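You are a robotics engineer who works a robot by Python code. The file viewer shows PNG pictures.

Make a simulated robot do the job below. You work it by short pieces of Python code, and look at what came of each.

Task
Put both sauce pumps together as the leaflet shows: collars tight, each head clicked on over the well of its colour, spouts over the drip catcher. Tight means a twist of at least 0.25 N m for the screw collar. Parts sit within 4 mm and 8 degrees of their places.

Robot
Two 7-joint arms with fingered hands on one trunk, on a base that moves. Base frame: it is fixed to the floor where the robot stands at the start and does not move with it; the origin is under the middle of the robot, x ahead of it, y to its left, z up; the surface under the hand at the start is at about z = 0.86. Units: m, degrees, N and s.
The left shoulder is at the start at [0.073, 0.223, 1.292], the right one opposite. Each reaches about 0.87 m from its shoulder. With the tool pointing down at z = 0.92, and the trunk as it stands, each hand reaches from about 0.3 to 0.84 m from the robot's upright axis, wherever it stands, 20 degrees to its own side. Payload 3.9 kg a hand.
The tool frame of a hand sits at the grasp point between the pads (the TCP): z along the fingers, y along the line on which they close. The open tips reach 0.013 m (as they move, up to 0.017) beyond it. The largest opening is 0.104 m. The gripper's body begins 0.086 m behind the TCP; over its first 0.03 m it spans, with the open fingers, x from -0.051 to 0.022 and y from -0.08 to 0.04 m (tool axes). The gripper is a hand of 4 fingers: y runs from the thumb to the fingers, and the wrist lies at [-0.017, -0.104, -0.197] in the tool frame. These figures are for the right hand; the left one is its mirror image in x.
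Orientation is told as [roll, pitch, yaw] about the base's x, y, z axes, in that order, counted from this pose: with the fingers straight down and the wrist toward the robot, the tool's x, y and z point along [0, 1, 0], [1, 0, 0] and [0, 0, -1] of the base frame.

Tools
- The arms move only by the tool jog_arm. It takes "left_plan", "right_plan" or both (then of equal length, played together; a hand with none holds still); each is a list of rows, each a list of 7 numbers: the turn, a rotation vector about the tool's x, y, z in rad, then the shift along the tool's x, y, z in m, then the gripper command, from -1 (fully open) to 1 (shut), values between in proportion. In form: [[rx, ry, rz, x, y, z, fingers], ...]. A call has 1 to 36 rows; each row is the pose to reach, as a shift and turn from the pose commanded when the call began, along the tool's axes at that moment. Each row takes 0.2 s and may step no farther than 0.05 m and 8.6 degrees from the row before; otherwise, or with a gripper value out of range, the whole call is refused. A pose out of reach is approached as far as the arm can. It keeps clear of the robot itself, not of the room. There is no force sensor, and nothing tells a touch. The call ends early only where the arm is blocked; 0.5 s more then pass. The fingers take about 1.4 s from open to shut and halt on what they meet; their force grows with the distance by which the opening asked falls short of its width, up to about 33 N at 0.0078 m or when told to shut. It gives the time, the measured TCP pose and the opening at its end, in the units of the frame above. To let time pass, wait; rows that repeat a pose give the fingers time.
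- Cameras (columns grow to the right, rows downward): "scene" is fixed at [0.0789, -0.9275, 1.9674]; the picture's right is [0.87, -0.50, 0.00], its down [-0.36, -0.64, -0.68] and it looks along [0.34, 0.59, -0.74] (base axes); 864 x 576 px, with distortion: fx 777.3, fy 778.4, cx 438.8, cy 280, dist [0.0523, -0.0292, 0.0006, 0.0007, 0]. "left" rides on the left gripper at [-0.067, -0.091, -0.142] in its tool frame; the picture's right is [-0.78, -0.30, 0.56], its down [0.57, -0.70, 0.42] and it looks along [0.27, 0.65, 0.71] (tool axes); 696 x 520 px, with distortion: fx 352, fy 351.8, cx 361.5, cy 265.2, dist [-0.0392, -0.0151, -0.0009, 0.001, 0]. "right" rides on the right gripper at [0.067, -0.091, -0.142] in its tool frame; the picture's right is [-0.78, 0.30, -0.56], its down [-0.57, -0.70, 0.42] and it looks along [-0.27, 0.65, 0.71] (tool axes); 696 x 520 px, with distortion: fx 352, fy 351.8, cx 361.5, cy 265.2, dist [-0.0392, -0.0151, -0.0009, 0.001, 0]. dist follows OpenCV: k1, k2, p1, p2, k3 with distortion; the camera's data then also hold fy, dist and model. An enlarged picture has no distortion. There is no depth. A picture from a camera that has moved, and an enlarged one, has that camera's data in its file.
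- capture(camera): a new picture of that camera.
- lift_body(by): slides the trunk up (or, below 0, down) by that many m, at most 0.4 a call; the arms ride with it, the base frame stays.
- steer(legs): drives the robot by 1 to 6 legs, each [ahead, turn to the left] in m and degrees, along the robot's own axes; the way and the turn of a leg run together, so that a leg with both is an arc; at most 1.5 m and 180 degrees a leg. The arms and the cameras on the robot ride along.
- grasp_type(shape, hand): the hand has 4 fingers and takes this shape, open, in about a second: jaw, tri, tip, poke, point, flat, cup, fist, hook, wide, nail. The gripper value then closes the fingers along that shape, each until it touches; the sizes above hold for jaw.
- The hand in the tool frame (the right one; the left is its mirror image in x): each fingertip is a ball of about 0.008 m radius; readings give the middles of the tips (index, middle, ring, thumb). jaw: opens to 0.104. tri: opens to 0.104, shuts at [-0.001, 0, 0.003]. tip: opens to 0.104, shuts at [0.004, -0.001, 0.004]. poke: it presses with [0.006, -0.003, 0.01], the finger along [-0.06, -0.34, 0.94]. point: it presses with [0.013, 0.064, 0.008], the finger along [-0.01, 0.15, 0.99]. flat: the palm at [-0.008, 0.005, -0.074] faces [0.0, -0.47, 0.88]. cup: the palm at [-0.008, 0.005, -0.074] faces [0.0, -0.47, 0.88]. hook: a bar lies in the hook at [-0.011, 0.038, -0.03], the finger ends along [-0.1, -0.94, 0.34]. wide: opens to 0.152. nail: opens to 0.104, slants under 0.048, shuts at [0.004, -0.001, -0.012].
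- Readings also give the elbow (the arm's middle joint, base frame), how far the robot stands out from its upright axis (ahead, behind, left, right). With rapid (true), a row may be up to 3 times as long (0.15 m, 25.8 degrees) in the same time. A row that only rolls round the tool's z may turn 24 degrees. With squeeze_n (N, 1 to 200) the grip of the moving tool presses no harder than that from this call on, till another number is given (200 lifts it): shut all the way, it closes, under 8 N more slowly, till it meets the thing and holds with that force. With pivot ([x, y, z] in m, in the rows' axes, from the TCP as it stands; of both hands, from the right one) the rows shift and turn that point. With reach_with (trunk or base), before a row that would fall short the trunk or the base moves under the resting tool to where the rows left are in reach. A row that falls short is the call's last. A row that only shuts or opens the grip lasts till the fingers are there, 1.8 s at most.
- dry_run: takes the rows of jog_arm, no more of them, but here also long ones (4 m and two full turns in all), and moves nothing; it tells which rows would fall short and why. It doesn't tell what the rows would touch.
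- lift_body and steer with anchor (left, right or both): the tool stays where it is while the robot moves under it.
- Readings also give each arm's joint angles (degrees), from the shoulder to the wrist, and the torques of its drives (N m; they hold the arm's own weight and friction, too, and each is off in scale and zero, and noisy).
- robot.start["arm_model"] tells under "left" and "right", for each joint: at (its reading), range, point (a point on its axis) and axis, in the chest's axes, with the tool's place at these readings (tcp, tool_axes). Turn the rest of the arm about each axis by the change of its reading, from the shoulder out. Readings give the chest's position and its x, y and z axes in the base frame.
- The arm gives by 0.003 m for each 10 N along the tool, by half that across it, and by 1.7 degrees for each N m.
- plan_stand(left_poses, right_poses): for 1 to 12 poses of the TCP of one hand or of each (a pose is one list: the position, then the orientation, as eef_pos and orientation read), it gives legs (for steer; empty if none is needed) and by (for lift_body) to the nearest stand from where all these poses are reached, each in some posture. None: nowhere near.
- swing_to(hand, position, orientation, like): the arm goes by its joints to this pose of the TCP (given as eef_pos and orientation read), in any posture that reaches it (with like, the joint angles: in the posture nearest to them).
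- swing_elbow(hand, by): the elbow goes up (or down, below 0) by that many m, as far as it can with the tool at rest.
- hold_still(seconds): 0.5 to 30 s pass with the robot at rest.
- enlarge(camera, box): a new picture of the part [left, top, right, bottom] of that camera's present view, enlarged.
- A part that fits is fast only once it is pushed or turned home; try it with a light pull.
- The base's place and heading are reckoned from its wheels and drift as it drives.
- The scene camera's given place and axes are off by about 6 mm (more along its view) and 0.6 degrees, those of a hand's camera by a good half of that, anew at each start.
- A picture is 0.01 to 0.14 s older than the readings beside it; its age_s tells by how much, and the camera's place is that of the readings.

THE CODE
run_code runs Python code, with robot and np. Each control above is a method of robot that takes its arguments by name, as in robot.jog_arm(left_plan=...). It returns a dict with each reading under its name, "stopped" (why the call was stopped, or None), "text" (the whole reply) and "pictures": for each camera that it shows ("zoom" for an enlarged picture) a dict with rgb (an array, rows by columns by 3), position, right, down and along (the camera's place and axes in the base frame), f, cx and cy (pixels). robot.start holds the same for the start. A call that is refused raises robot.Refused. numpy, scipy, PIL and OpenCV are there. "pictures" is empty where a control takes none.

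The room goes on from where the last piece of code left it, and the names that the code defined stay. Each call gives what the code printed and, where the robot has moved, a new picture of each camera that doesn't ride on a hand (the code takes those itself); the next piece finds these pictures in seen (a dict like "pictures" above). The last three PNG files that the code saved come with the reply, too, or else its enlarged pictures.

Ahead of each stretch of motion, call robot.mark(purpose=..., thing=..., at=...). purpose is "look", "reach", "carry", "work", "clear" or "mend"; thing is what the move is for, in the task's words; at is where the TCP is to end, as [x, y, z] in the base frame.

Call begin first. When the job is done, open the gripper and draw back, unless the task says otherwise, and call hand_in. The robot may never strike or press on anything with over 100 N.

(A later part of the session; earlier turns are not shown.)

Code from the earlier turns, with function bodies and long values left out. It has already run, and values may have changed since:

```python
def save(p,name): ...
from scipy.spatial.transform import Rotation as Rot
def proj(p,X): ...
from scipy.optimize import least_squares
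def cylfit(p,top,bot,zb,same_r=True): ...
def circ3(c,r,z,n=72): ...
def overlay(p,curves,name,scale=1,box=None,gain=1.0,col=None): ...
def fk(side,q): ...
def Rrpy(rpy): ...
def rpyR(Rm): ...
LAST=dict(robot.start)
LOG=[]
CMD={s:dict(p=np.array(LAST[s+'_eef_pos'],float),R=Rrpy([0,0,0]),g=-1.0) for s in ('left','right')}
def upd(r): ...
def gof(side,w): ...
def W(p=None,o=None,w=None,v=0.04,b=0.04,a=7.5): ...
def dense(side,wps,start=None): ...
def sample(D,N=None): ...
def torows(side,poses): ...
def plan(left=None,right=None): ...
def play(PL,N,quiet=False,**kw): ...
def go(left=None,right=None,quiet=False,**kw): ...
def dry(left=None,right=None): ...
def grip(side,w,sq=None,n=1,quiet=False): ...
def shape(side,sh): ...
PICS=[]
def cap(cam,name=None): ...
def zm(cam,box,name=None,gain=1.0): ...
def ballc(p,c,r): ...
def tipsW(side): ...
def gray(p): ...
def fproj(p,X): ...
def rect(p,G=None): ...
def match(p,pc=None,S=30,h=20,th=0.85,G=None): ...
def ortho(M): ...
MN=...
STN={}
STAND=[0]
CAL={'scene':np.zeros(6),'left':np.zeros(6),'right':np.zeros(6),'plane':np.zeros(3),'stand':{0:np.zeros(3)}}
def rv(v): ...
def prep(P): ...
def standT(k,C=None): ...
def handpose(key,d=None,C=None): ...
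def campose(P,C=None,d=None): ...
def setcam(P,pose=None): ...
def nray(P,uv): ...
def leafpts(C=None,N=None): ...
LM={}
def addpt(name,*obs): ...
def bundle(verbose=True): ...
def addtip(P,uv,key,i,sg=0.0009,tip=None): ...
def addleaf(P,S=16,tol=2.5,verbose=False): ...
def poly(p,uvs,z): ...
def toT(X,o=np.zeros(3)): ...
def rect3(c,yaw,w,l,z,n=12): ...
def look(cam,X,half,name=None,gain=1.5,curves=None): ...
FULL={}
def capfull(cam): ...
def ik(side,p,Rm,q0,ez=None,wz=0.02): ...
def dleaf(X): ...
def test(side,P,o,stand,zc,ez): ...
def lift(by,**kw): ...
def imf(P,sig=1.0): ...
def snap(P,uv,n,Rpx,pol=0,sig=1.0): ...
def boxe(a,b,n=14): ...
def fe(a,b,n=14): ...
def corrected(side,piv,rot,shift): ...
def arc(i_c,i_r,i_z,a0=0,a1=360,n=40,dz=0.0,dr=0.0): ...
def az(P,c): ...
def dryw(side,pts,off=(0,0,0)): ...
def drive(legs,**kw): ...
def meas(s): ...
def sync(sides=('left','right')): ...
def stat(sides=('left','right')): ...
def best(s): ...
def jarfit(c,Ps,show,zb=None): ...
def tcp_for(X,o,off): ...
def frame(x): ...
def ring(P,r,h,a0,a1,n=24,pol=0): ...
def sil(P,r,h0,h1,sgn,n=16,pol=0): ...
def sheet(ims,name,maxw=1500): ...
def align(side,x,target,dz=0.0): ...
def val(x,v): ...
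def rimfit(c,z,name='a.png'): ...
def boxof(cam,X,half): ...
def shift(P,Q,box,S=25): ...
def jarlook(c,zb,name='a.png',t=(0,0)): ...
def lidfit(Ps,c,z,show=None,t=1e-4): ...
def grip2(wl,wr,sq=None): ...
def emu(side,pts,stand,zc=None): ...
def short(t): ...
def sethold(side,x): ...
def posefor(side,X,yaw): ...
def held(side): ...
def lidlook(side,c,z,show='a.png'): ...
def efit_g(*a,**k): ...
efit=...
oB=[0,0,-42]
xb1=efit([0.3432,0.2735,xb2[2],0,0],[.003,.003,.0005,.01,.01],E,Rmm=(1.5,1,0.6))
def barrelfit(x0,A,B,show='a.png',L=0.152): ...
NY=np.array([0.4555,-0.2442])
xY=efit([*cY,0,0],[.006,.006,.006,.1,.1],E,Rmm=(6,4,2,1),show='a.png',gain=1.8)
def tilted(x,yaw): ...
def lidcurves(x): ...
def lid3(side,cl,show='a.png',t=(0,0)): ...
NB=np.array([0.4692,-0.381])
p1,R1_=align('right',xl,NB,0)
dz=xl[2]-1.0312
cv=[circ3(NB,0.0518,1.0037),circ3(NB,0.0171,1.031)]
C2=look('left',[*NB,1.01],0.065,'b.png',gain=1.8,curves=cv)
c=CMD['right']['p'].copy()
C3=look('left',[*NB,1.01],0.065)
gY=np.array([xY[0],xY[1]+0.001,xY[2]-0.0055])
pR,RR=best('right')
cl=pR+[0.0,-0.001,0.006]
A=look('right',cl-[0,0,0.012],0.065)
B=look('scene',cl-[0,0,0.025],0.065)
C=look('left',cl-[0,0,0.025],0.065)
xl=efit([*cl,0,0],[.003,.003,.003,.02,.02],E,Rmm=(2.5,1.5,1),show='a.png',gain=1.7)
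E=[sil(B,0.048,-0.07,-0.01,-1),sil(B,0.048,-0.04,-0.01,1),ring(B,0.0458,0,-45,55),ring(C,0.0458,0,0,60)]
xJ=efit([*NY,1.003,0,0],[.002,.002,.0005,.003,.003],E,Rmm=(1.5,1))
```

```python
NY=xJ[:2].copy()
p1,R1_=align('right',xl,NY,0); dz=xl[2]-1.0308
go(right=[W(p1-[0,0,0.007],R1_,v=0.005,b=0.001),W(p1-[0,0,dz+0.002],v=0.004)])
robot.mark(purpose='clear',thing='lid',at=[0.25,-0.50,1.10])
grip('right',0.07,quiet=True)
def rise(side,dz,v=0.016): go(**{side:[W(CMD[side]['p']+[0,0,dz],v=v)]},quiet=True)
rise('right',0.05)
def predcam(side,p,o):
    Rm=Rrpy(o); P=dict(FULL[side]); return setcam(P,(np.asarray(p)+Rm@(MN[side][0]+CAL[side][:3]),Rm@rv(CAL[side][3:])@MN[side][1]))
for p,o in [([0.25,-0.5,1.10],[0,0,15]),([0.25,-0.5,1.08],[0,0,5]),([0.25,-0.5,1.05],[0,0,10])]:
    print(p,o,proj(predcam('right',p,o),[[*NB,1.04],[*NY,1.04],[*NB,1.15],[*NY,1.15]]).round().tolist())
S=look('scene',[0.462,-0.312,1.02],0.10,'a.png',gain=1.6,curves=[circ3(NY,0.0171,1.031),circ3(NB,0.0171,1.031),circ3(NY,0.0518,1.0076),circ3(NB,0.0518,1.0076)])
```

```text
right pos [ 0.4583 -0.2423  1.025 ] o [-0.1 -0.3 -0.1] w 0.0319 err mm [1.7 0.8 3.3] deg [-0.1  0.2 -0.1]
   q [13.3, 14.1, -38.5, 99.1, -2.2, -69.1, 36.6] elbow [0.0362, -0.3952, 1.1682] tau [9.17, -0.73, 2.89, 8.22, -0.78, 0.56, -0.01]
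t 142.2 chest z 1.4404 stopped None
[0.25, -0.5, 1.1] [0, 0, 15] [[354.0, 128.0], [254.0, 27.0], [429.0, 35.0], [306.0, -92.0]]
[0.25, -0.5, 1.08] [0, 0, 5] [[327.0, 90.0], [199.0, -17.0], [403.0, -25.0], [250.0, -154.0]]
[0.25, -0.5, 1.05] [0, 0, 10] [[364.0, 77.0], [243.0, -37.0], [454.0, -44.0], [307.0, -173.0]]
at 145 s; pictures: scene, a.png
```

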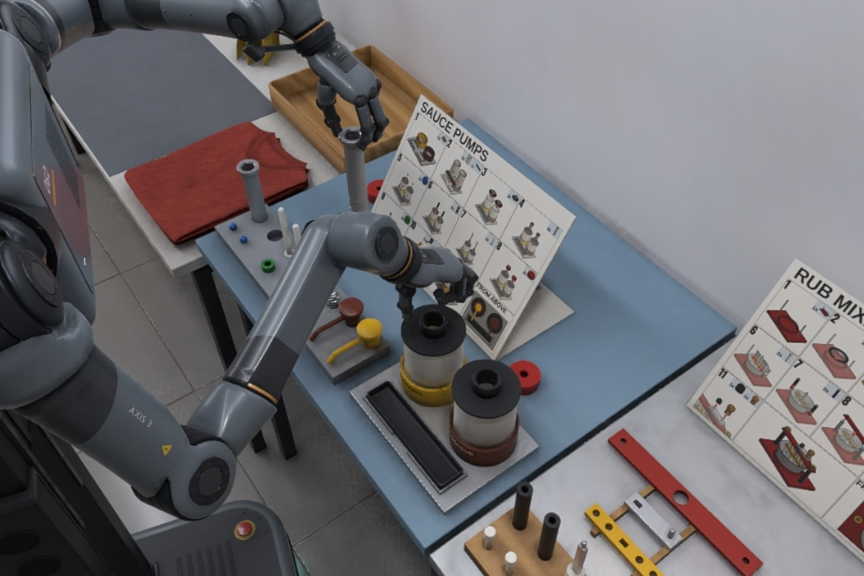

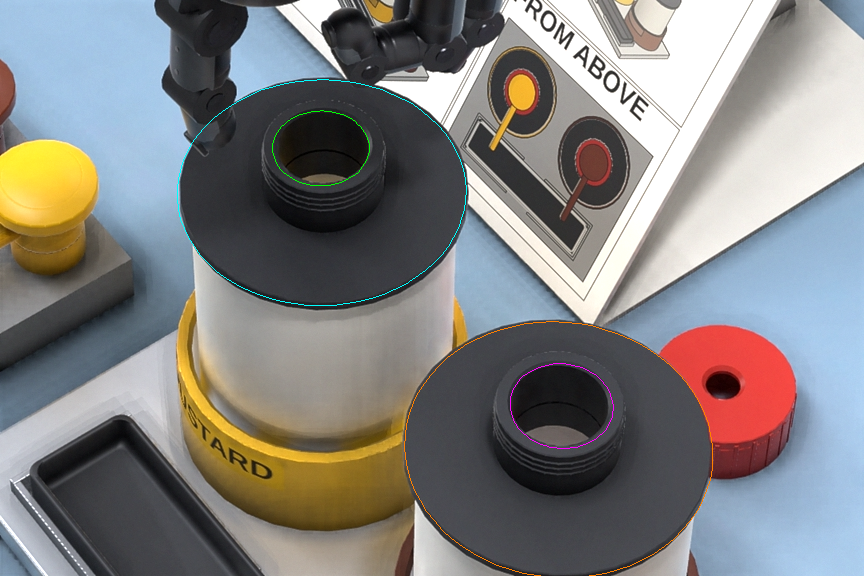

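```python
for p,o in [([0.27,-0.5,1.10],[0,-20,10]),([0.27,-0.5,1.12],[0,-25,5]),([0.28,-0.52,1.12],[0,-20,15])]:
    print(p,o,proj(predcam('right',p,o),[[*NB,1.04],[*NY,1.04],[*NB,1.15],[*NY,1.15]]).round().tolist())
PARK=([0.27,-0.5,1.11],[0,-22,10])
wr=[W([0.40,-0.30,1.10],b=0.06),W(*PARK)]
r=dry(right=wr)
def neckfit(Ps,c,show=None):
    E=[]
    for P in Ps: E+=[ring(P,0.0518,-0.0274,-70,70),ring(P,0.0171,0,-70,70)]
    return efit([*c,1.031,0,0],[.003,.003,.001,.003,.003],E,Rmm=(1.5,1),show=show)
if 'fall short' not in r['text']:
    go(right=wr)
    for nm,c in (('Y',NY),('B',NB)):
        Ps=[look(cam,[*c,1.02],0.06) for cam in ('scene','right','left')]
        print(nm,neckfit(Ps,c),neckfit(Ps[:1],c))
    save(capfull('right'),'a.png')
```

```text
[0.27, -0.5, 1.1] [0, -20, 10] [[280.0, 185.0], [168.0, 94.0], [345.0, 95.0], [221.0, -14.0]]
[0.27, -0.5, 1.12] [0, -25, 5] [[242.0, 206.0], [120.0, 118.0], [303.0, 117.0], [172.0, 10.0]]
[0.28, -0.52, 1.12] [0, -20, 15] [[269.0, 197.0], [167.0, 109.0], [330.0, 111.0], [216.0, 8.0]]
10 rows: every row is in reach
right fingertips at the last pose, as now bent (base frame): [[0.307, -0.483, 1.122], [0.311, -0.504, 1.122], [0.247, -0.535, 1.158], [0.229, -0.507, 1.091]]
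right pos [ 0.2693 -0.4998  1.1091] o [  0.1 -22.2  10. ] w 0.0716 err mm [-0.7  0.2 -0.9] deg [ 0.1 -0.2  0. ]
   q [-44.5, 51.7, 7.6, 136.3, 48.4, -24.2, -2.9] elbow [-0.2409, -0.5139, 1.3151] tau [0.45, 6.15, 6.03, 7.51, -0.88, 0.79, 0.11]
t 147.6 chest z 1.4418 stopped None
edges med|r| mm [(24, 0.1), (23, 0.23), (14, 0.47), (15, 0.35), (23, 0.11), (22, 0.16)]
edges med|r| mm [(24, 0.07), (23, 0.25)]
Y [ 0.4559 -0.2439  1.031  -0.0002 -0.0002] [ 0.456  -0.2441  1.0313  0.      0.0001]
edges med|r| mm [(15, 0.44), (14, 0.21), (24, 0.15), (23, 0.1), (7, 0.31), (7, 0.37)]
edges med|r| mm [(24, 0.1), (22, 0.22)]
B [ 0.4699 -0.3807  1.0307 -0.0001 -0.0003] [ 0.4691 -0.3797  1.0314  0.0003  0.0004]
at 148 s; pictures: scene, a.png
```

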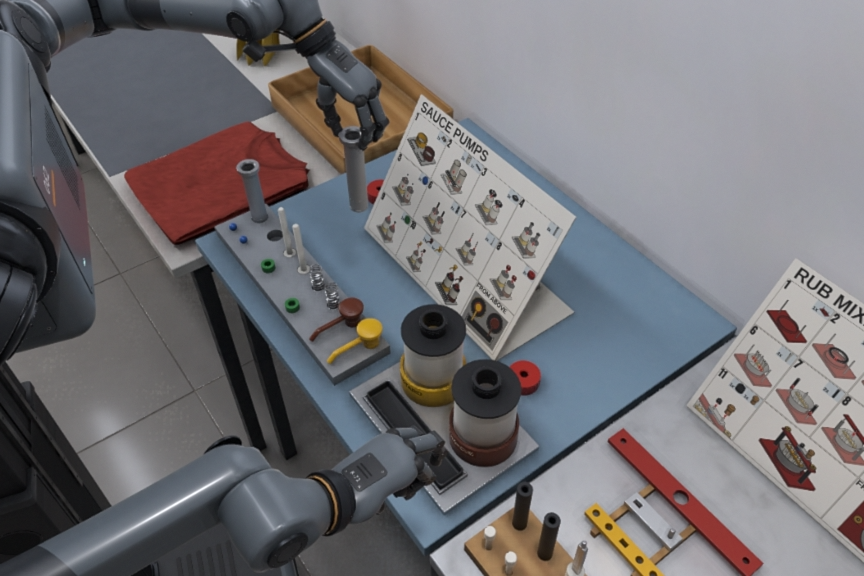

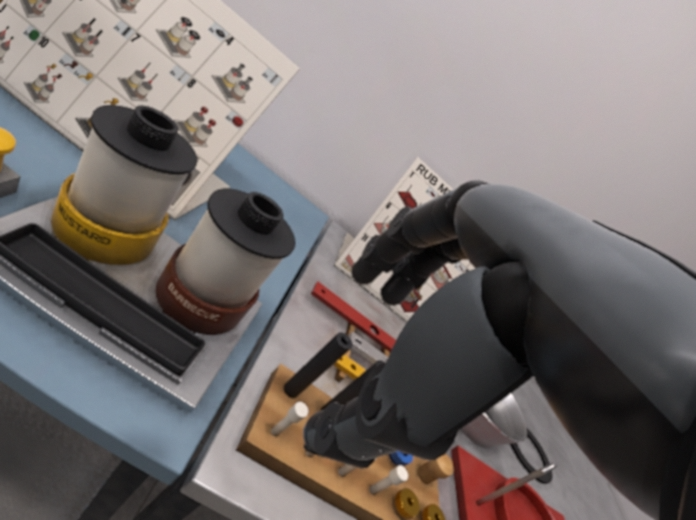

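```python
LPF=leafpts()
def refine(P):
    if id(P) not in LM: return
    _,idx,nn=LM[id(P)]; key=P['stn']
    def res(d):
        o,Rm=campose(P,None,d); Xc=(LPF[idx]-o)@Rm; r=(Xc[:,:2]/Xc[:,2:]-nn[:,:2]).ravel()/0.0008
        return np.r_[np.sign(r)*np.sqrt(2*(np.sqrt(1+r*r)-1)),d/np.r_[[.0005]*3,[.0013]*3]]
    STN[key]['d']=least_squares(res,np.zeros(6),x_scale=0.001).x
    for Q in PICS:
        if Q.get('stn')==key: setcam(Q)
def capfull(cam):
    if cam in FULL and FULL[cam]['t']==LAST['t']: return FULL[cam]
    P=cap(cam); prep(P); setcam(P); FULL[cam]=P
    if cam!='scene':
        addleaf(P,12,1.5); refine(P); LM.pop(id(P),None)
    for Q in PICS[:-40]:
        for k in [k for k in Q if k.startswith('_f')]: del Q[k]
    return P
refine(FULL['right']); refine(FULL['left'])
NB=np.array([0.4695,-0.3803]); NY=np.array([0.4559,-0.244])
robot.mark(purpose='carry',thing='barrel',at=[*NB,1.04])
p1,R1_=posefor('left',[*NB,1.031+0.152+0.008],-60)
go(left=[W(p1+[0,0.02,0.03],R1_,b=0.025),W(p1,v=0.008)])
def barrel_check(c,show='a.png'):
    xh=held('left'); tip=xh[:3]-0.152*frame(xh)[2]
    A=look('left',xh[:3]-[0,0,0.075],0.075); B=look('scene',tip+[0,0,0.03],0.07); C=look('right',tip+[0,0,0.015],0.065)
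    E=[ring(A,0.0148,0,40,200),sil(A,0.0156,-0.13,-0.05,1),sil(A,0.0156,-0.13,-0.05,-1),sil(B,0.0156,-0.14,-0.05,1),sil(B,0.0156,-0.14,-0.05,-1),sil(C,0.0156,-0.14,-0.08,1),sil(C,0.0156,-0.14,-0.08,-1),ring(C,0.0156,-0.151,-60,60)]
    x=efit(xh,[.002,.002,.001,.02,.02],E,Rmm=(2,1.2,0.8),show=show,gain=1.3); tip=x[:3]-0.152*frame(x)[2]
    E=[ring(A,0.0518,-0.0274,-50,70),ring(A,0.0518,-0.0234,-150,-100),ring(B,0.0518,-0.0274,-80,80),ring(B,0.0518,-0.0234,95,140),ring(B,0.0518,-0.0234,-140,-95),ring(C,0.0518,-0.0274,-80,80),ring(C,0.0518,-0.0234,95,130),ring(C,0.0518,-0.0234,-130,-95)]
    n=efit([*c,1.031,0,0],[.003,.003,.0007,.003,.003],E,Rmm=(1.5,1))
    print('barrel',x,'tip',tip,'neck',n[:3],'diff mm',(tip-n[:3])*1e3); return x,tip,n
xb,tip,n=barrel_check(NB)
```

```text
left pos [ 0.4705 -0.3814  1.1878] o [ -0.7   0.4 -60.2] w 0.0317 err mm [ 1.7 -0.6 -1.8] deg [ 0.   0.4 -0.2]
   q [64.3, 11.2, -58.2, 79.8, 47.6, -64.9, 23.7] elbow [0.3004, 0.0392, 1.33] tau [15.4, 1.33, 6.41, 3.77, -0.86, 0.54, -0.19]
t 150.8 chest z 1.4418 stopped None
edges med|r| mm [(24, 0.03), (15, 0.15), (16, 0.23), (16, 0.27), (15, 0.11), (16, 0.24), (16, 0.34), (18, 0.08)]
edges med|r| mm [(23, 0.18), (5, 0.5), (12, 0.47), (24, 0.18), (24, 0.6), (13, 0.05), (24, 0.04), (24, 0.14)]
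barrel [ 0.4703 -0.3816  1.1894  0.0011 -0.0141] tip [ 0.4702 -0.3795  1.0374] neck [ 0.4687 -0.3807  1.0312] diff mm [1.5047 1.2098 6.1259]
at 151 s; pictures: scene, a.png
```

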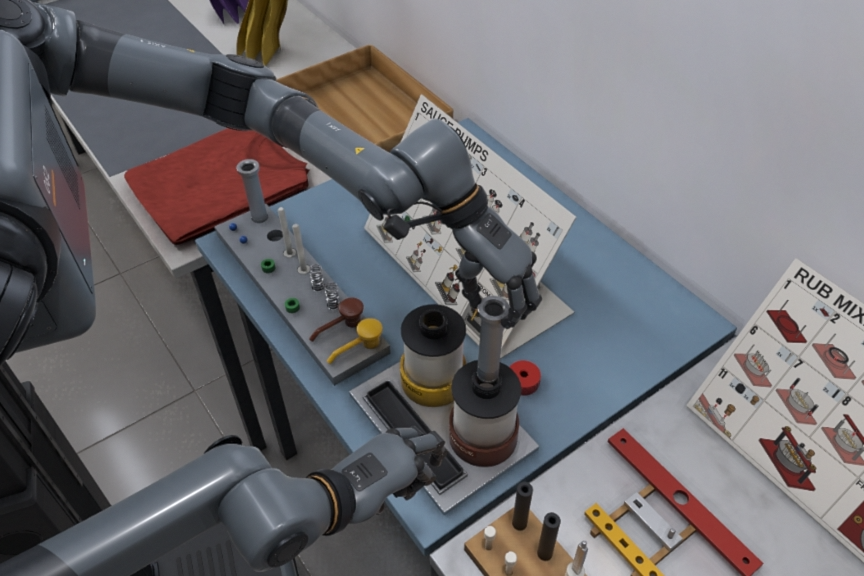

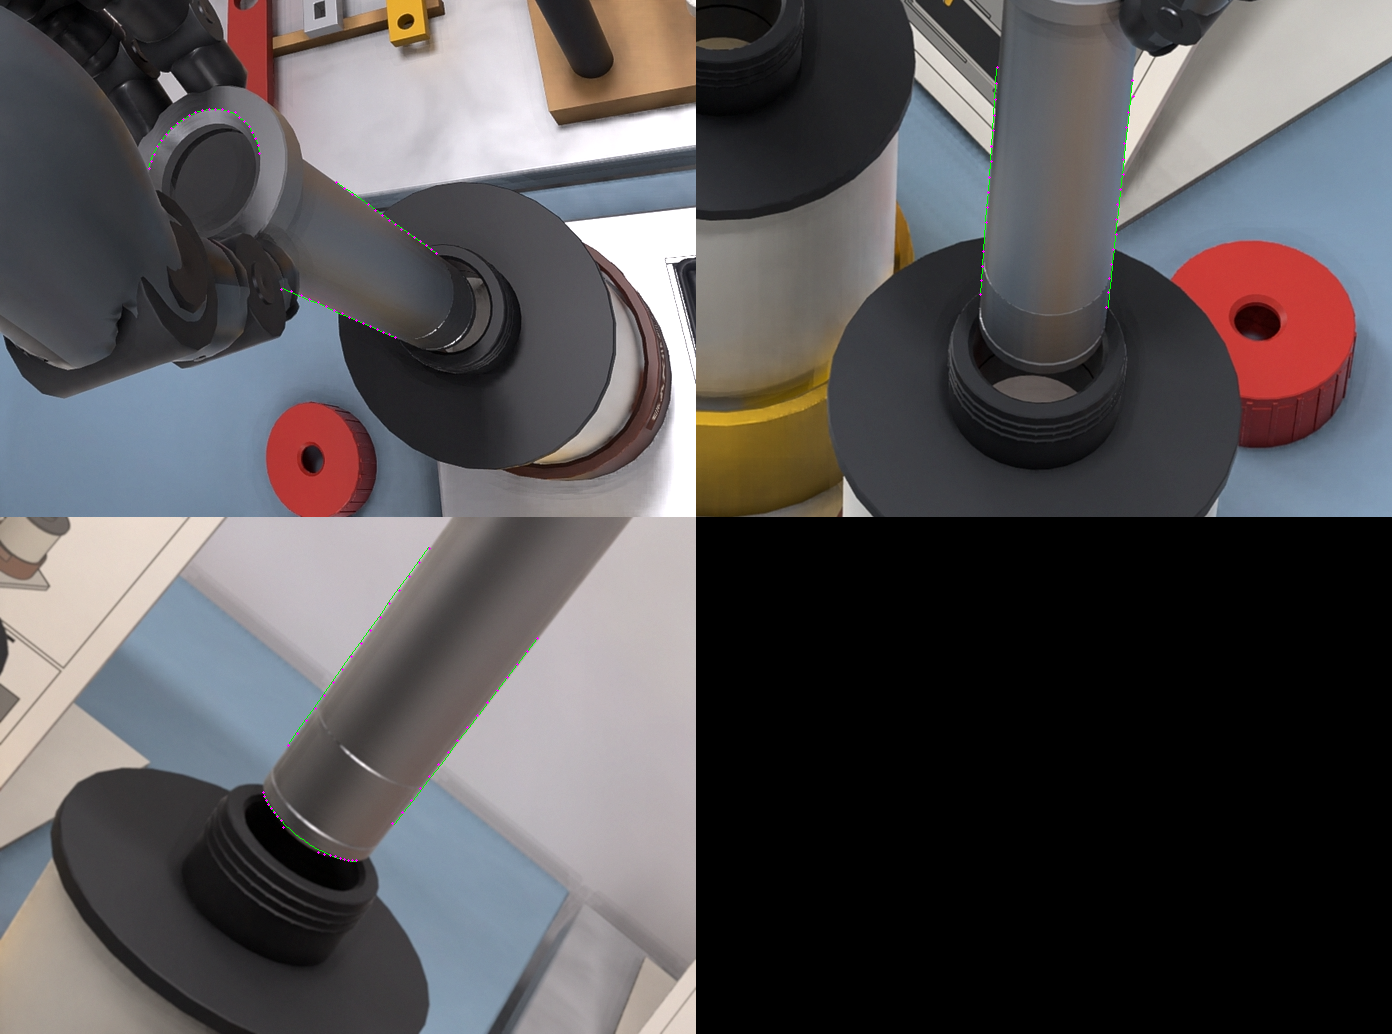

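```python
xt_=np.r_[tip,xb[3:5]]
p1,R1_=align('left',xt_,n[:2]+[0.0006,0],0)
go(left=[W(p1-[0,0,0.002],R1_,v=0.002,b=0.0005),W(p1-[0,0,0.012],v=0.004,b=0),W(p1-[0,0,0.035],v=0.008)])
xh=held('left'); print(xh)
cv=[circ3(n,0.0518,1.0076),circ3(xh,0.0208,xh[2])]
B=look('scene',[*NB,1.07],0.085,'a.png',curves=cv)
```

```text
left pos [ 0.4691 -0.3813  1.1528] o [ -0.8  -0.2 -60.2] w 0.0317 err mm [ 1.3 -1.5 -1.8] deg [ 0.3  0.2 -0.2]
   q [61.2, 10.5, -60.2, 78.2, 45.0, -60.8, 23.3] elbow [0.2967, 0.0406, 1.3145] tau [15.87, 0.12, 6.11, 3.66, -0.74, 0.56, -0.25]
t 152.9 chest z 1.4419 stopped None
[ 0.4696 -0.3816  1.1546  0.0026  0.0106]
at 153 s; pictures: scene, a.png
```

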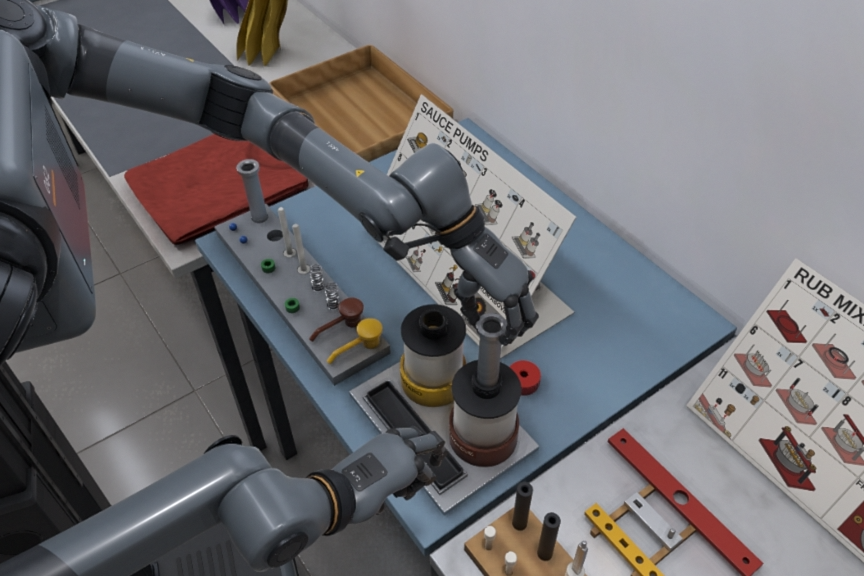

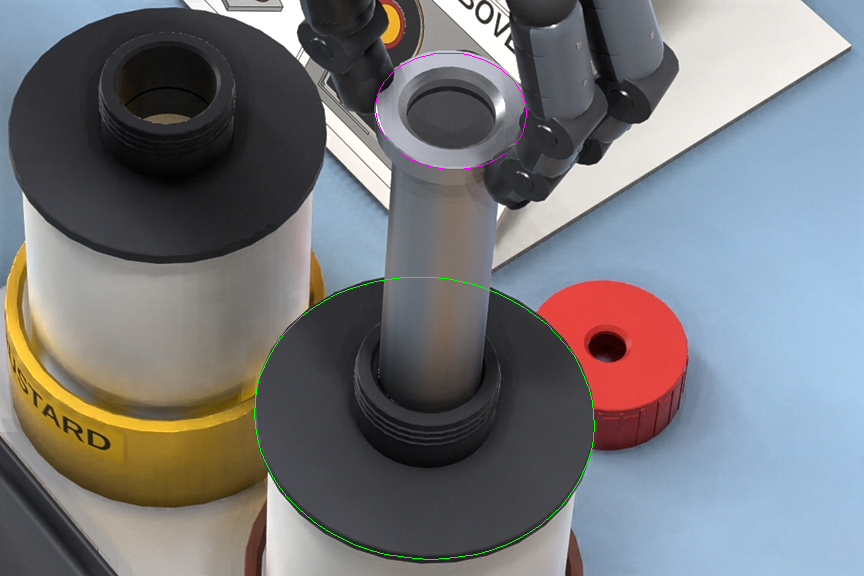

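```python
c=CMD['left']['p'].copy()
go(left=[W(c+[0,0.0005,-0.095],v=0.02,b=0),W(c+[0,0.0005,-0.1145],v=0.006)])
robot.mark(purpose='clear',thing='barrel',at=[*NB,1.08])
grip('left',0.062,quiet=True)
rise('left',0.04)
cv=[circ3(n,0.0518,1.0076),circ3(n,0.0208,1.0393)]
B=look('scene',[*NB,1.03],0.06,'a.png',curves=cv); C=look('right',[*NB,1.03],0.06,'b.png',curves=cv)
```

```text
left pos [ 0.4685 -0.3805  1.0384] o [ -0.8  -0.2 -60.2] w 0.0317 err mm [ 0.7 -1.2 -1.7] deg [ 0.3  0.2 -0.2]
   q [55.2, 5.7, -66.8, 65.5, 40.9, -47.5, 21.2] elbow [0.2705, 0.0269, 1.2824] tau [14.59, -0.8, 5.07, 3.66, -0.61, 0.43, -0.25]
t 155.0 chest z 1.4383 stopped None
at 158 s; pictures: scene, a.png, b.png
```

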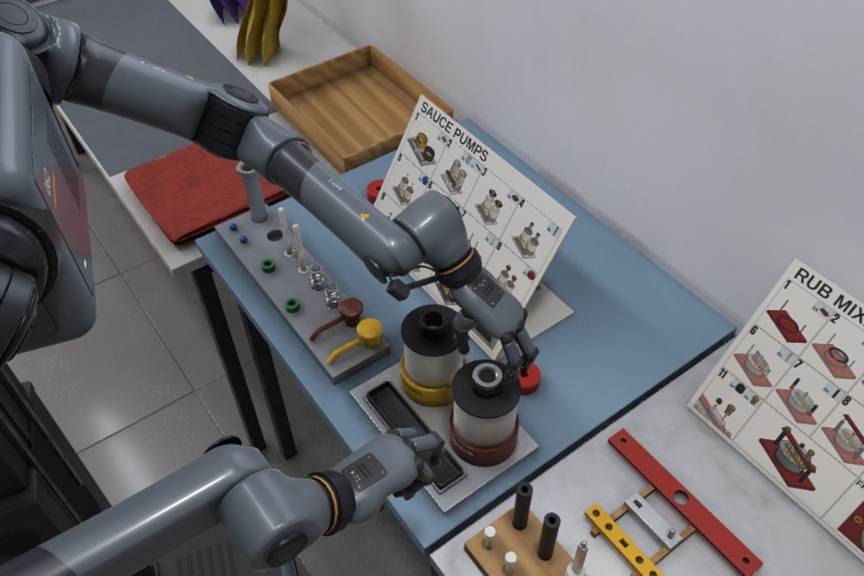

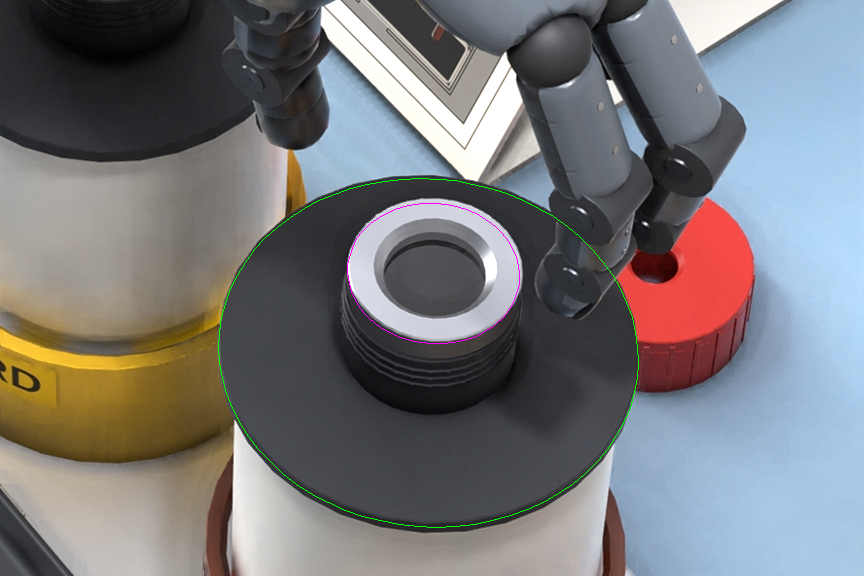

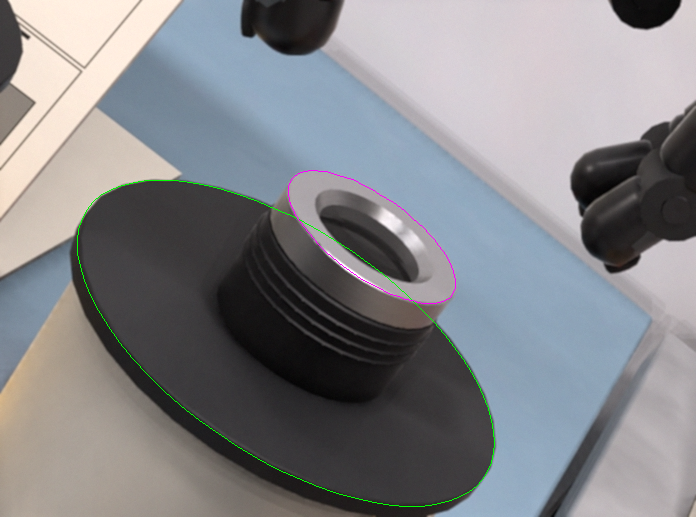

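```python
TRK={'left':[],'right':[]}
def note_trk(s):
    if TRK[s] and np.linalg.norm(TRK[s][-1][0]-CMD[s]['p'])<0.004: return
    TRK[s].append([CMD[s]['p'].copy(),CMD[s]['R'].copy(),*meas(s)])
def retrack(s,n=14):
    T=TRK[s][-n:]; c=CMD[s]['p'].copy()
    def res(x):
        G=rv(x[3:]); return np.concatenate([np.r_[(c+G@(p-c)+x[:3]-pm)/0.0009,Rot.from_matrix(G@Rc@Rm.T).as_rotvec()/0.0022] for p,Rc,pm,Rm in T]+[x/np.r_[[.002]*3,[.003]*3]])
    x=least_squares(res,np.zeros(6),x_scale=0.001,loss='soft_l1').x; G=rv(x[3:])
    for e in TRK[s]: e[0]=c+G@(e[0]-c)+x[:3]; e[1]=G@e[1]
    CMD[s]['p']=c+x[:3]; CMD[s]['R']=G@CMD[s]['R']; return np.round(x[:3]*1e3,1),np.round(np.degrees(x[3:]),2)
for s,t,p,Rc,pm,om,*_ in LOG:
    if (s=='left' and t>113) or (s=='right' and t>120 and abs(t-142.2)>0.1):
        Rs,ts=standT(STAND[0])
        if not TRK[s] or np.linalg.norm(TRK[s][-1][0]-p)>0.004: TRK[s].append([p.copy(),Rc.copy(),Rs@np.array(pm)+ts,Rs@Rrpy(om)])
print(retrack('left'),retrack('right'))
play0=play
def play(PL,N,quiet=False,free=True,**kw):
    r=play0(PL,N,quiet,**kw)
    if free:
        for s in PL: note_trk(s)
    return r
def go(left=None,right=None,quiet=False,**kw):
    PL,N=plan(left,right); return play(PL,N,quiet,**kw)
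gB=tcp_for([xb1[0],xb1[1],1.0148],oB,[0.0,0,0])
robot.mark(purpose='reach',thing='barrel',at=list(gB))
go(left=[W([0.45,-0.2,1.11],None,0.06,b=0.08),W(gB+[0.01,-0.03,0.075],oB,b=0.035),W(gB+[0,0,0.035],v=0.012)])
A=look('left',[*xb1[:2],1.0],0.045); B=look('scene',[*xb1[:2],0.99],0.06)
E=[ring(A,0.0208,0,100,250),ring(A,0.0208,-0.0081,-15,70),ring(A,0.0148,0,0,360),sil(A,0.0156,-0.12,-0.04,1),sil(A,0.0156,-0.12,-0.04,-1),ring(B,0.0208,0,110,250),ring(B,0.0208,-0.0081,-60,60),sil(B,0.0156,-0.09,-0.03,1),sil(B,0.0156,-0.09,-0.03,-1)]
xb1=efit(xb1,[.003,.003,.001,.01,.01],E,Rmm=(1.5,1,0.6),show='a.png',gain=1.2); print(xb1,retrack('left'))
```

```text
(array([ 0.7, -1.3, -1.3]), array([ 0.02,  0.09, -0.12])) (array([0.4, 0.3, 0. ]), array([-0.03,  0.07, -0.  ]))
left pos [0.342  0.2748 1.0484] o [ -0.1   0.1 -41.8] w 0.0595 err mm [-1.2  0.2 -1.4] deg [-0.   0.1  0.2]
   q [23.0, 114.9, -85.3, 122.1, 44.6, 12.0, 25.7] elbow [0.0809, 0.3799, 1.5373] tau [5.53, 16.52, 3.66, 0.27, -0.09, 0.32, -0.27]
t 162.7 chest z 1.4402 stopped None
edges med|r| mm [(24, 0.14), (24, 0.13), (24, 0.05), (14, 0.09), (16, 0.14), (24, 0.17), (19, 0.28), (16, 0.15), (16, 0.21)]
[ 0.3425  0.2746  1.0159 -0.0096  0.0025] (array([-0.3, -0.1, -0.2]), array([-0.02,  0.03,  0.02]))
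at 163 s; pictures: scene, a.png
```

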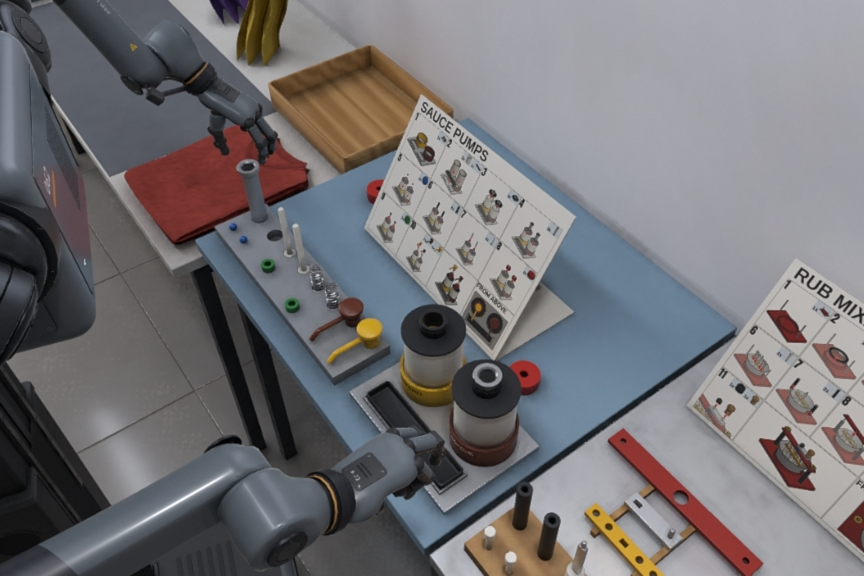

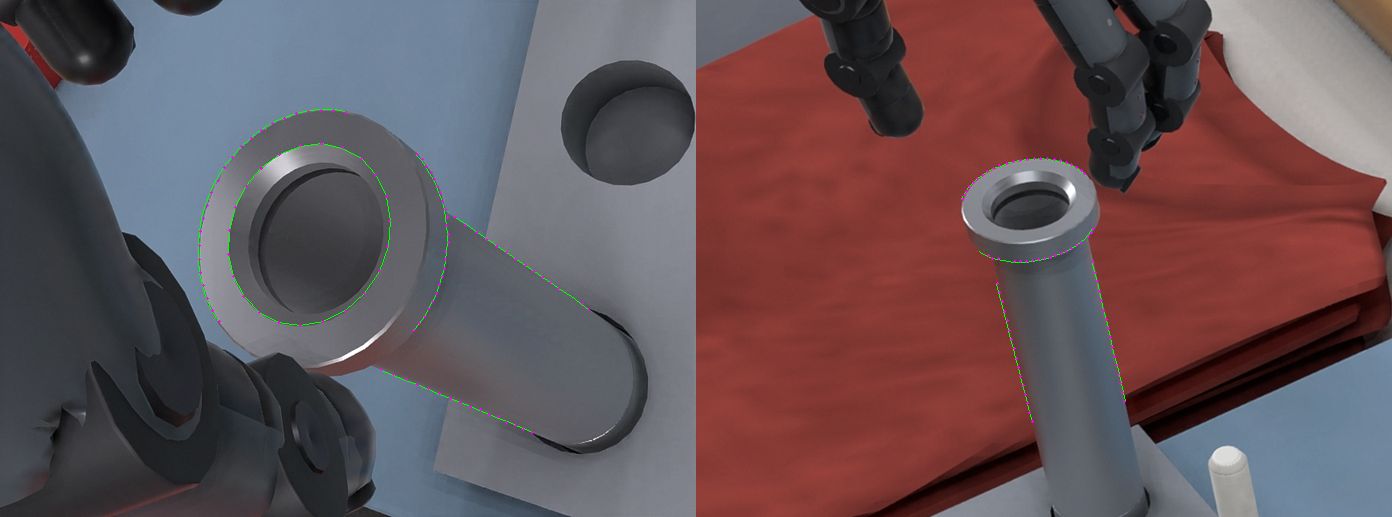

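```python
gB=tcp_for([xb1[0]+0.0003,xb1[1],1.015],oB,[0.0,0,0])
go(left=[W(gB,v=0.012)],quiet=True)
grip('left',0.0,sq=20)
robot.mark(purpose='carry',thing='barrel',at=[*NY,1.04])
rise('left',0.045,v=0.012)
x0=np.r_[xb1[:2],xb1[2]+0.045]
A=look('left',x0-[0,0,0.05],0.06); B=look('scene',x0-[0,0,0.08],0.085)
xb=barrelfit([*x0,-0.005,0],A,B); sethold('left',xb)
p1,R1_=posefor('left',[*NY,1.031+0.152+0.008],-55)
wp=[W([0.43,0.24,1.11],[0,0,-45],b=0.05),W([0.455,0.0,1.22],[0,0,-55],b=0.08),W(p1+[0,0.02,0.03],R1_,b=0.025),W(p1,v=0.008)]
r=dry(left=wp+[W(p1-[0,0,0.15])])
if 'fall short' not in r['text']:
    go(left=wp); print(retrack('left'))
    xb,tip,n=barrel_check(NY,'b.png')
```

```text
left pos [0.342  0.2751 1.0143] o [  0.2   0.1 -41.8] w 0.0342 err mm [-0.8  0.6 -0.7] deg [ 0.2 -0.1  0.2]
   q [24.0, 109.2, -86.9, 119.4, 56.7, 10.3, 12.5] elbow [0.0945, 0.3848, 1.51] tau [5.31, 16.12, 3.71, 0.11, -0.26, 0.45, -0.19]
t 165.5 chest z 1.4402 stopped None
   tips [[-0.0086, 0.0238, 0.0038], [0.0105, 0.0232, 0.0038], [0.0298, -0.007, -0.0567], [-0.0002, -0.0272, 0.0027]]
edges med|r| mm [(24, 0.06), (24, 0.13), (16, 0.09), (16, 0.09), (22, 0.18), (19, 0.2), (15, 0.24), (16, 0.13)]
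[ 0.3424  0.2763  1.062  -0.0058  0.0017] bottom [0.3432 0.2761 0.91  ]
in hand [ 0.4025  0.1819 -0.8795] [-0.0006 -0.0069 -1.    ]
25 rows: every row is in reach
left fingertips at the last pose, as now bent (base frame): [[0.461, -0.27, 1.036], [0.476, -0.257, 1.036], [0.476, -0.224, 1.104], [0.439, -0.223, 1.037]]
left pos [ 0.4557 -0.2444  1.1889] o [  0.    0.2 -55. ] w 0.0309 err mm [ 0.3 -0.3 -1.2] deg [-0.1 -0.1 -0. ]
   q [123.0, 34.2, -138.8, 96.3, -28.4, 4.9, 166.6] elbow [0.2903, 0.0786, 1.6206] tau [15.06, 8.15, 4.18, -3.3, 0.49, -0.69, -0.17]
t 172.7 chest z 1.4402 stopped None
(array([-0.1,  0.1, -0.1]), array([ 0.02, -0.02,  0.05]))
edges med|r| mm [(24, 0.05), (16, 0.22), (16, 0.05), (11, 0.39), (16, 0.17), (14, 0.09), (11, 0.43), (16, 0.07)]
edges med|r| mm [(24, 0.24), (23, 0.08), (12, 0.09), (24, 0.05), (24, 0.17), (10, 0.28), (12, 0.05), (16, 0.56)]
barrel [ 0.4557 -0.244   1.1913  0.0036 -0.0023] tip [ 0.4552 -0.2436  1.0393] neck [ 0.456  -0.2443  1.0312] diff mm [-0.8238  0.6903  8.082 ]
at 173 s; pictures: scene, a.png, b.png
```

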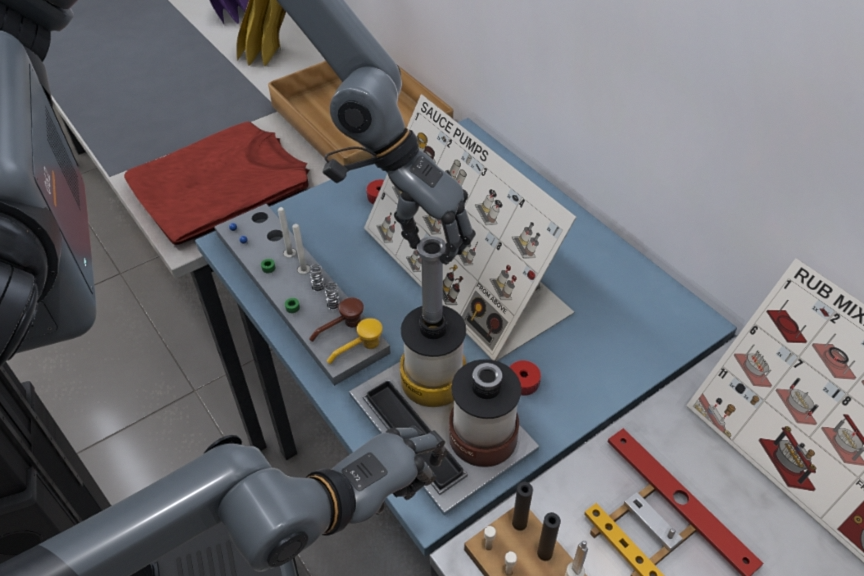

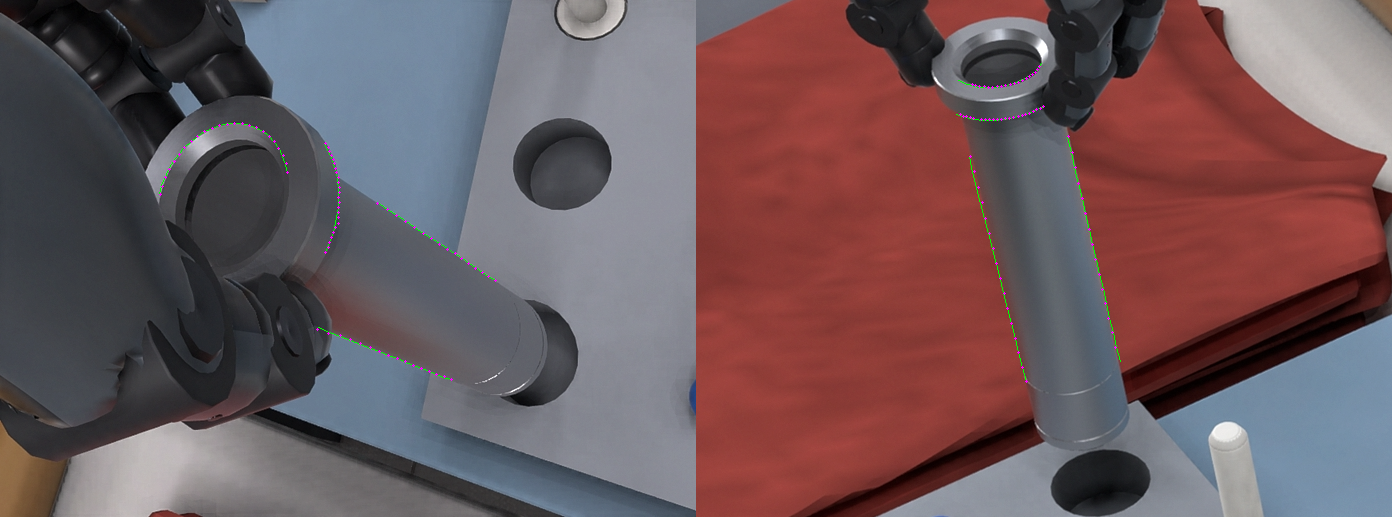

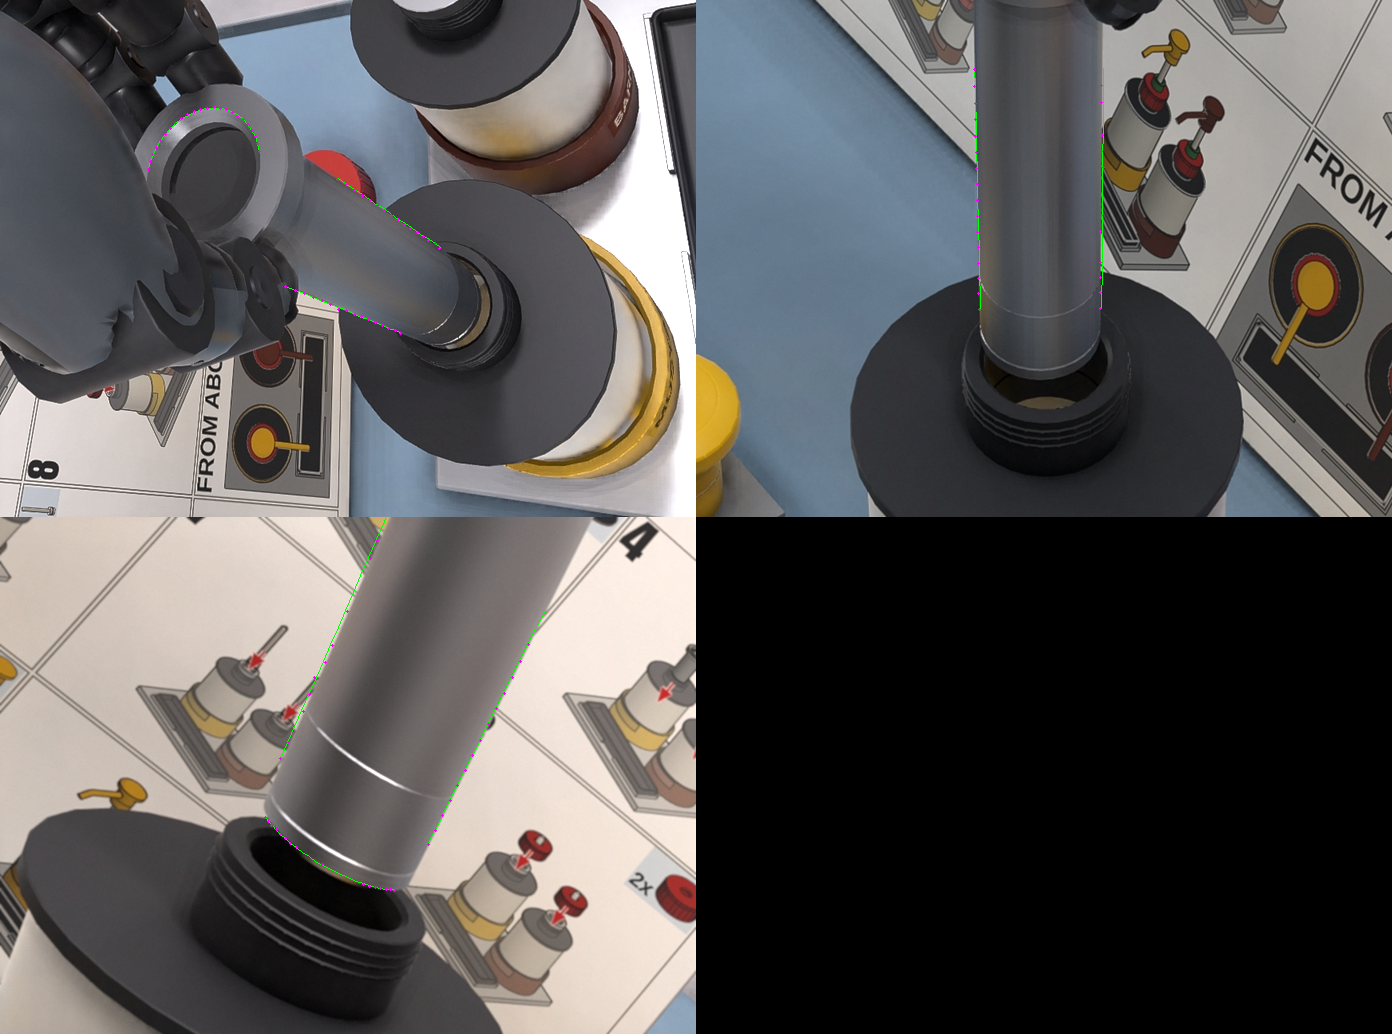

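```python
def ikw(side,p,Rm,q0,ez=None,wz=0.05):
    Rs,ts=standT(STAND[0]); Rc=Rs@np.array(LAST['chest axes']).T; tc=Rs@np.array(LAST['chest position'])+ts
    q,e=ik(side,Rc.T@(np.asarray(p)-tc),Rc.T@Rm,np.array(q0,float),None if ez is None else ez-tc[2],wz); return q,e,fk(side,q)[2]@Rc.T+tc
q=np.array(LAST['left_joint angles']); print(np.round(np.array(LAST['chest axes']),3))
for ez in np.arange(1.61,1.28,-0.03):
    q,e,pts=ikw('left',CMD['left']['p'],CMD['left']['R'],q,ez); print(round(ez,2),np.round(q),round(e,4),np.round(pts[3],3))
```

```text
[[ 0.985 -0.173 -0.   ]
 [ 0.173  0.985 -0.   ]
 [ 0.     0.     1.   ]]
1.61 [ 123.   34. -138.   95.  -34.    6.  172.] 0.0 [0.294 0.079 1.618]
1.58 [ 123.   34. -138.   95.  -34.    6.  172.] 0.0002 [0.294 0.079 1.617]
1.55 [ 122.   34. -138.   95.  -34.    6.  172.] 0.0003 [0.294 0.079 1.617]
1.52 [ 122.   34. -138.   95.  -34.    6.  172.] 0.0005 [0.294 0.08  1.617]
1.49 [ 122.   35. -138.   95.  -34.    6.  172.] 0.0006 [0.294 0.08  1.616]
1.46 [ 122.   35. -137.   95.  -34.    6.  172.] 0.0008 [0.295 0.08  1.616]
1.43 [ 122.   35. -137.   95.  -34.    6.  172.] 0.0009 [0.295 0.08  1.616]
1.4 [ 122.   35. -137.   95.  -34.    7.  172.] 0.0011 [0.295 0.081 1.616]
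1.37 [ 122.   35. -137.   95.  -35.    7.  172.] 0.0012 [0.295 0.081 1.615]
1.34 [ 122.   35. -137.   95.  -35.    7.  172.] 0.0013 [0.295 0.081 1.615]
1.31 [ 122.   35. -137.   95.  -35.    7.  172.] 0.0015 [0.296 0.082 1.615]
1.28 [ 122.   35. -137.   95.  -35.    7.  172.] 0.0016 [0.296 0.082 1.614]
at 173 s; pictures: none, as the robot has not moved
```

```python
q=np.array(LAST['left_joint angles'])
for dz in np.arange(0,0.16,0.025):
    q,e,pts=ikw('left',CMD['left']['p']-[0,0,dz],CMD['left']['R'],q); print(round(dz,3),np.round(q),round(e,4),np.round(pts[3],3))
```

```text
0.0 [ 123.   34. -139.   96.  -28.    5.  167.] 0.0 [0.292 0.077 1.62 ]
0.025 [ 120.   32. -139.   95.  -29.    3.  167.] 0.0 [0.3   0.07  1.604]
0.05 [ 117.   30. -140.   93.  -29.    0.  166.] 0.0 [0.308 0.064 1.588]
0.075 [ 114.   28. -140.   92.  -29.   -2.  166.] 0.0 [0.315 0.059 1.57 ]
0.1 [ 111.   26. -140.   89.  -30.   -3.  166.] 0.0 [0.32  0.054 1.551]
0.125 [ 107.   25. -140.   87.  -30.   -5.  165.] 0.0 [0.325 0.05  1.531]
0.15 [ 103.   23. -140.   83.  -30.   -6.  165.] 0.0 [0.329 0.047 1.509]
at 173 s; pictures: none, as the robot has not moved
```

```python
xt_=np.r_[tip,xb[3:5]]
p1,R1_=align('left',xt_,n[:2],0)
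go(left=[W(p1-[0,0,0.003],R1_,v=0.003,b=0.0005),W(p1-[0,0,0.014],v=0.004,b=0),W(p1-[0,0,0.035],v=0.008)])
p,Rm=meas('left'); ok=abs(p[2]-CMD['left']['p'][2])<0.0028
xh=held('left'); print(xh,ok)
if ok:
    dz=xh[2]-1.0402
    c=CMD['left']['p'].copy()
    go(left=[W(c-[0,0,dz-0.02],v=0.018,b=0),W(c-[0,0,dz],v=0.006)],free=False)
cv=[circ3(n,0.0518,1.0076),circ3(n,0.0208,1.0393)]
B=look('scene',[*NY,1.03],0.06,'a.png',curves=cv); C=look('right',[*NY,1.03],0.06,'b.png',curves=cv)
```

```text
left pos [ 0.4556 -0.2435  1.1552] o [  0.    0.2 -55. ] w 0.0311 err mm [-0.   0.8  0.2] deg [-0.   0.1 -0.1]
   q [118.9, 31.5, -139.4, 94.5, -28.1, 1.4, 165.6] elbow [0.3034, 0.0669, 1.5976] tau [15.55, 8.31, 3.87, -2.74, 0.48, -0.65, -0.17]
t 174.6 chest z 1.4403 stopped None
[ 0.4559 -0.244   1.1567 -0.0028  0.0027] True
left pos [ 0.4562 -0.2457  1.0433] o [  0.2  -0.1 -55. ] w 0.0317 err mm [ 0.6 -1.4  4.8] deg [-0.2 -0.2 -0.1]
   q [101.1, 25.5, -138.0, 86.6, -13.7, -8.4, 144.2] elbow [0.3347, 0.0611, 1.5019] tau [12.42, 5.95, 2.43, -0.85, 0.06, -0.02, -0.31]
t 176.9 chest z 1.4414 stopped None
at 177 s; pictures: scene, a.png, b.png
```

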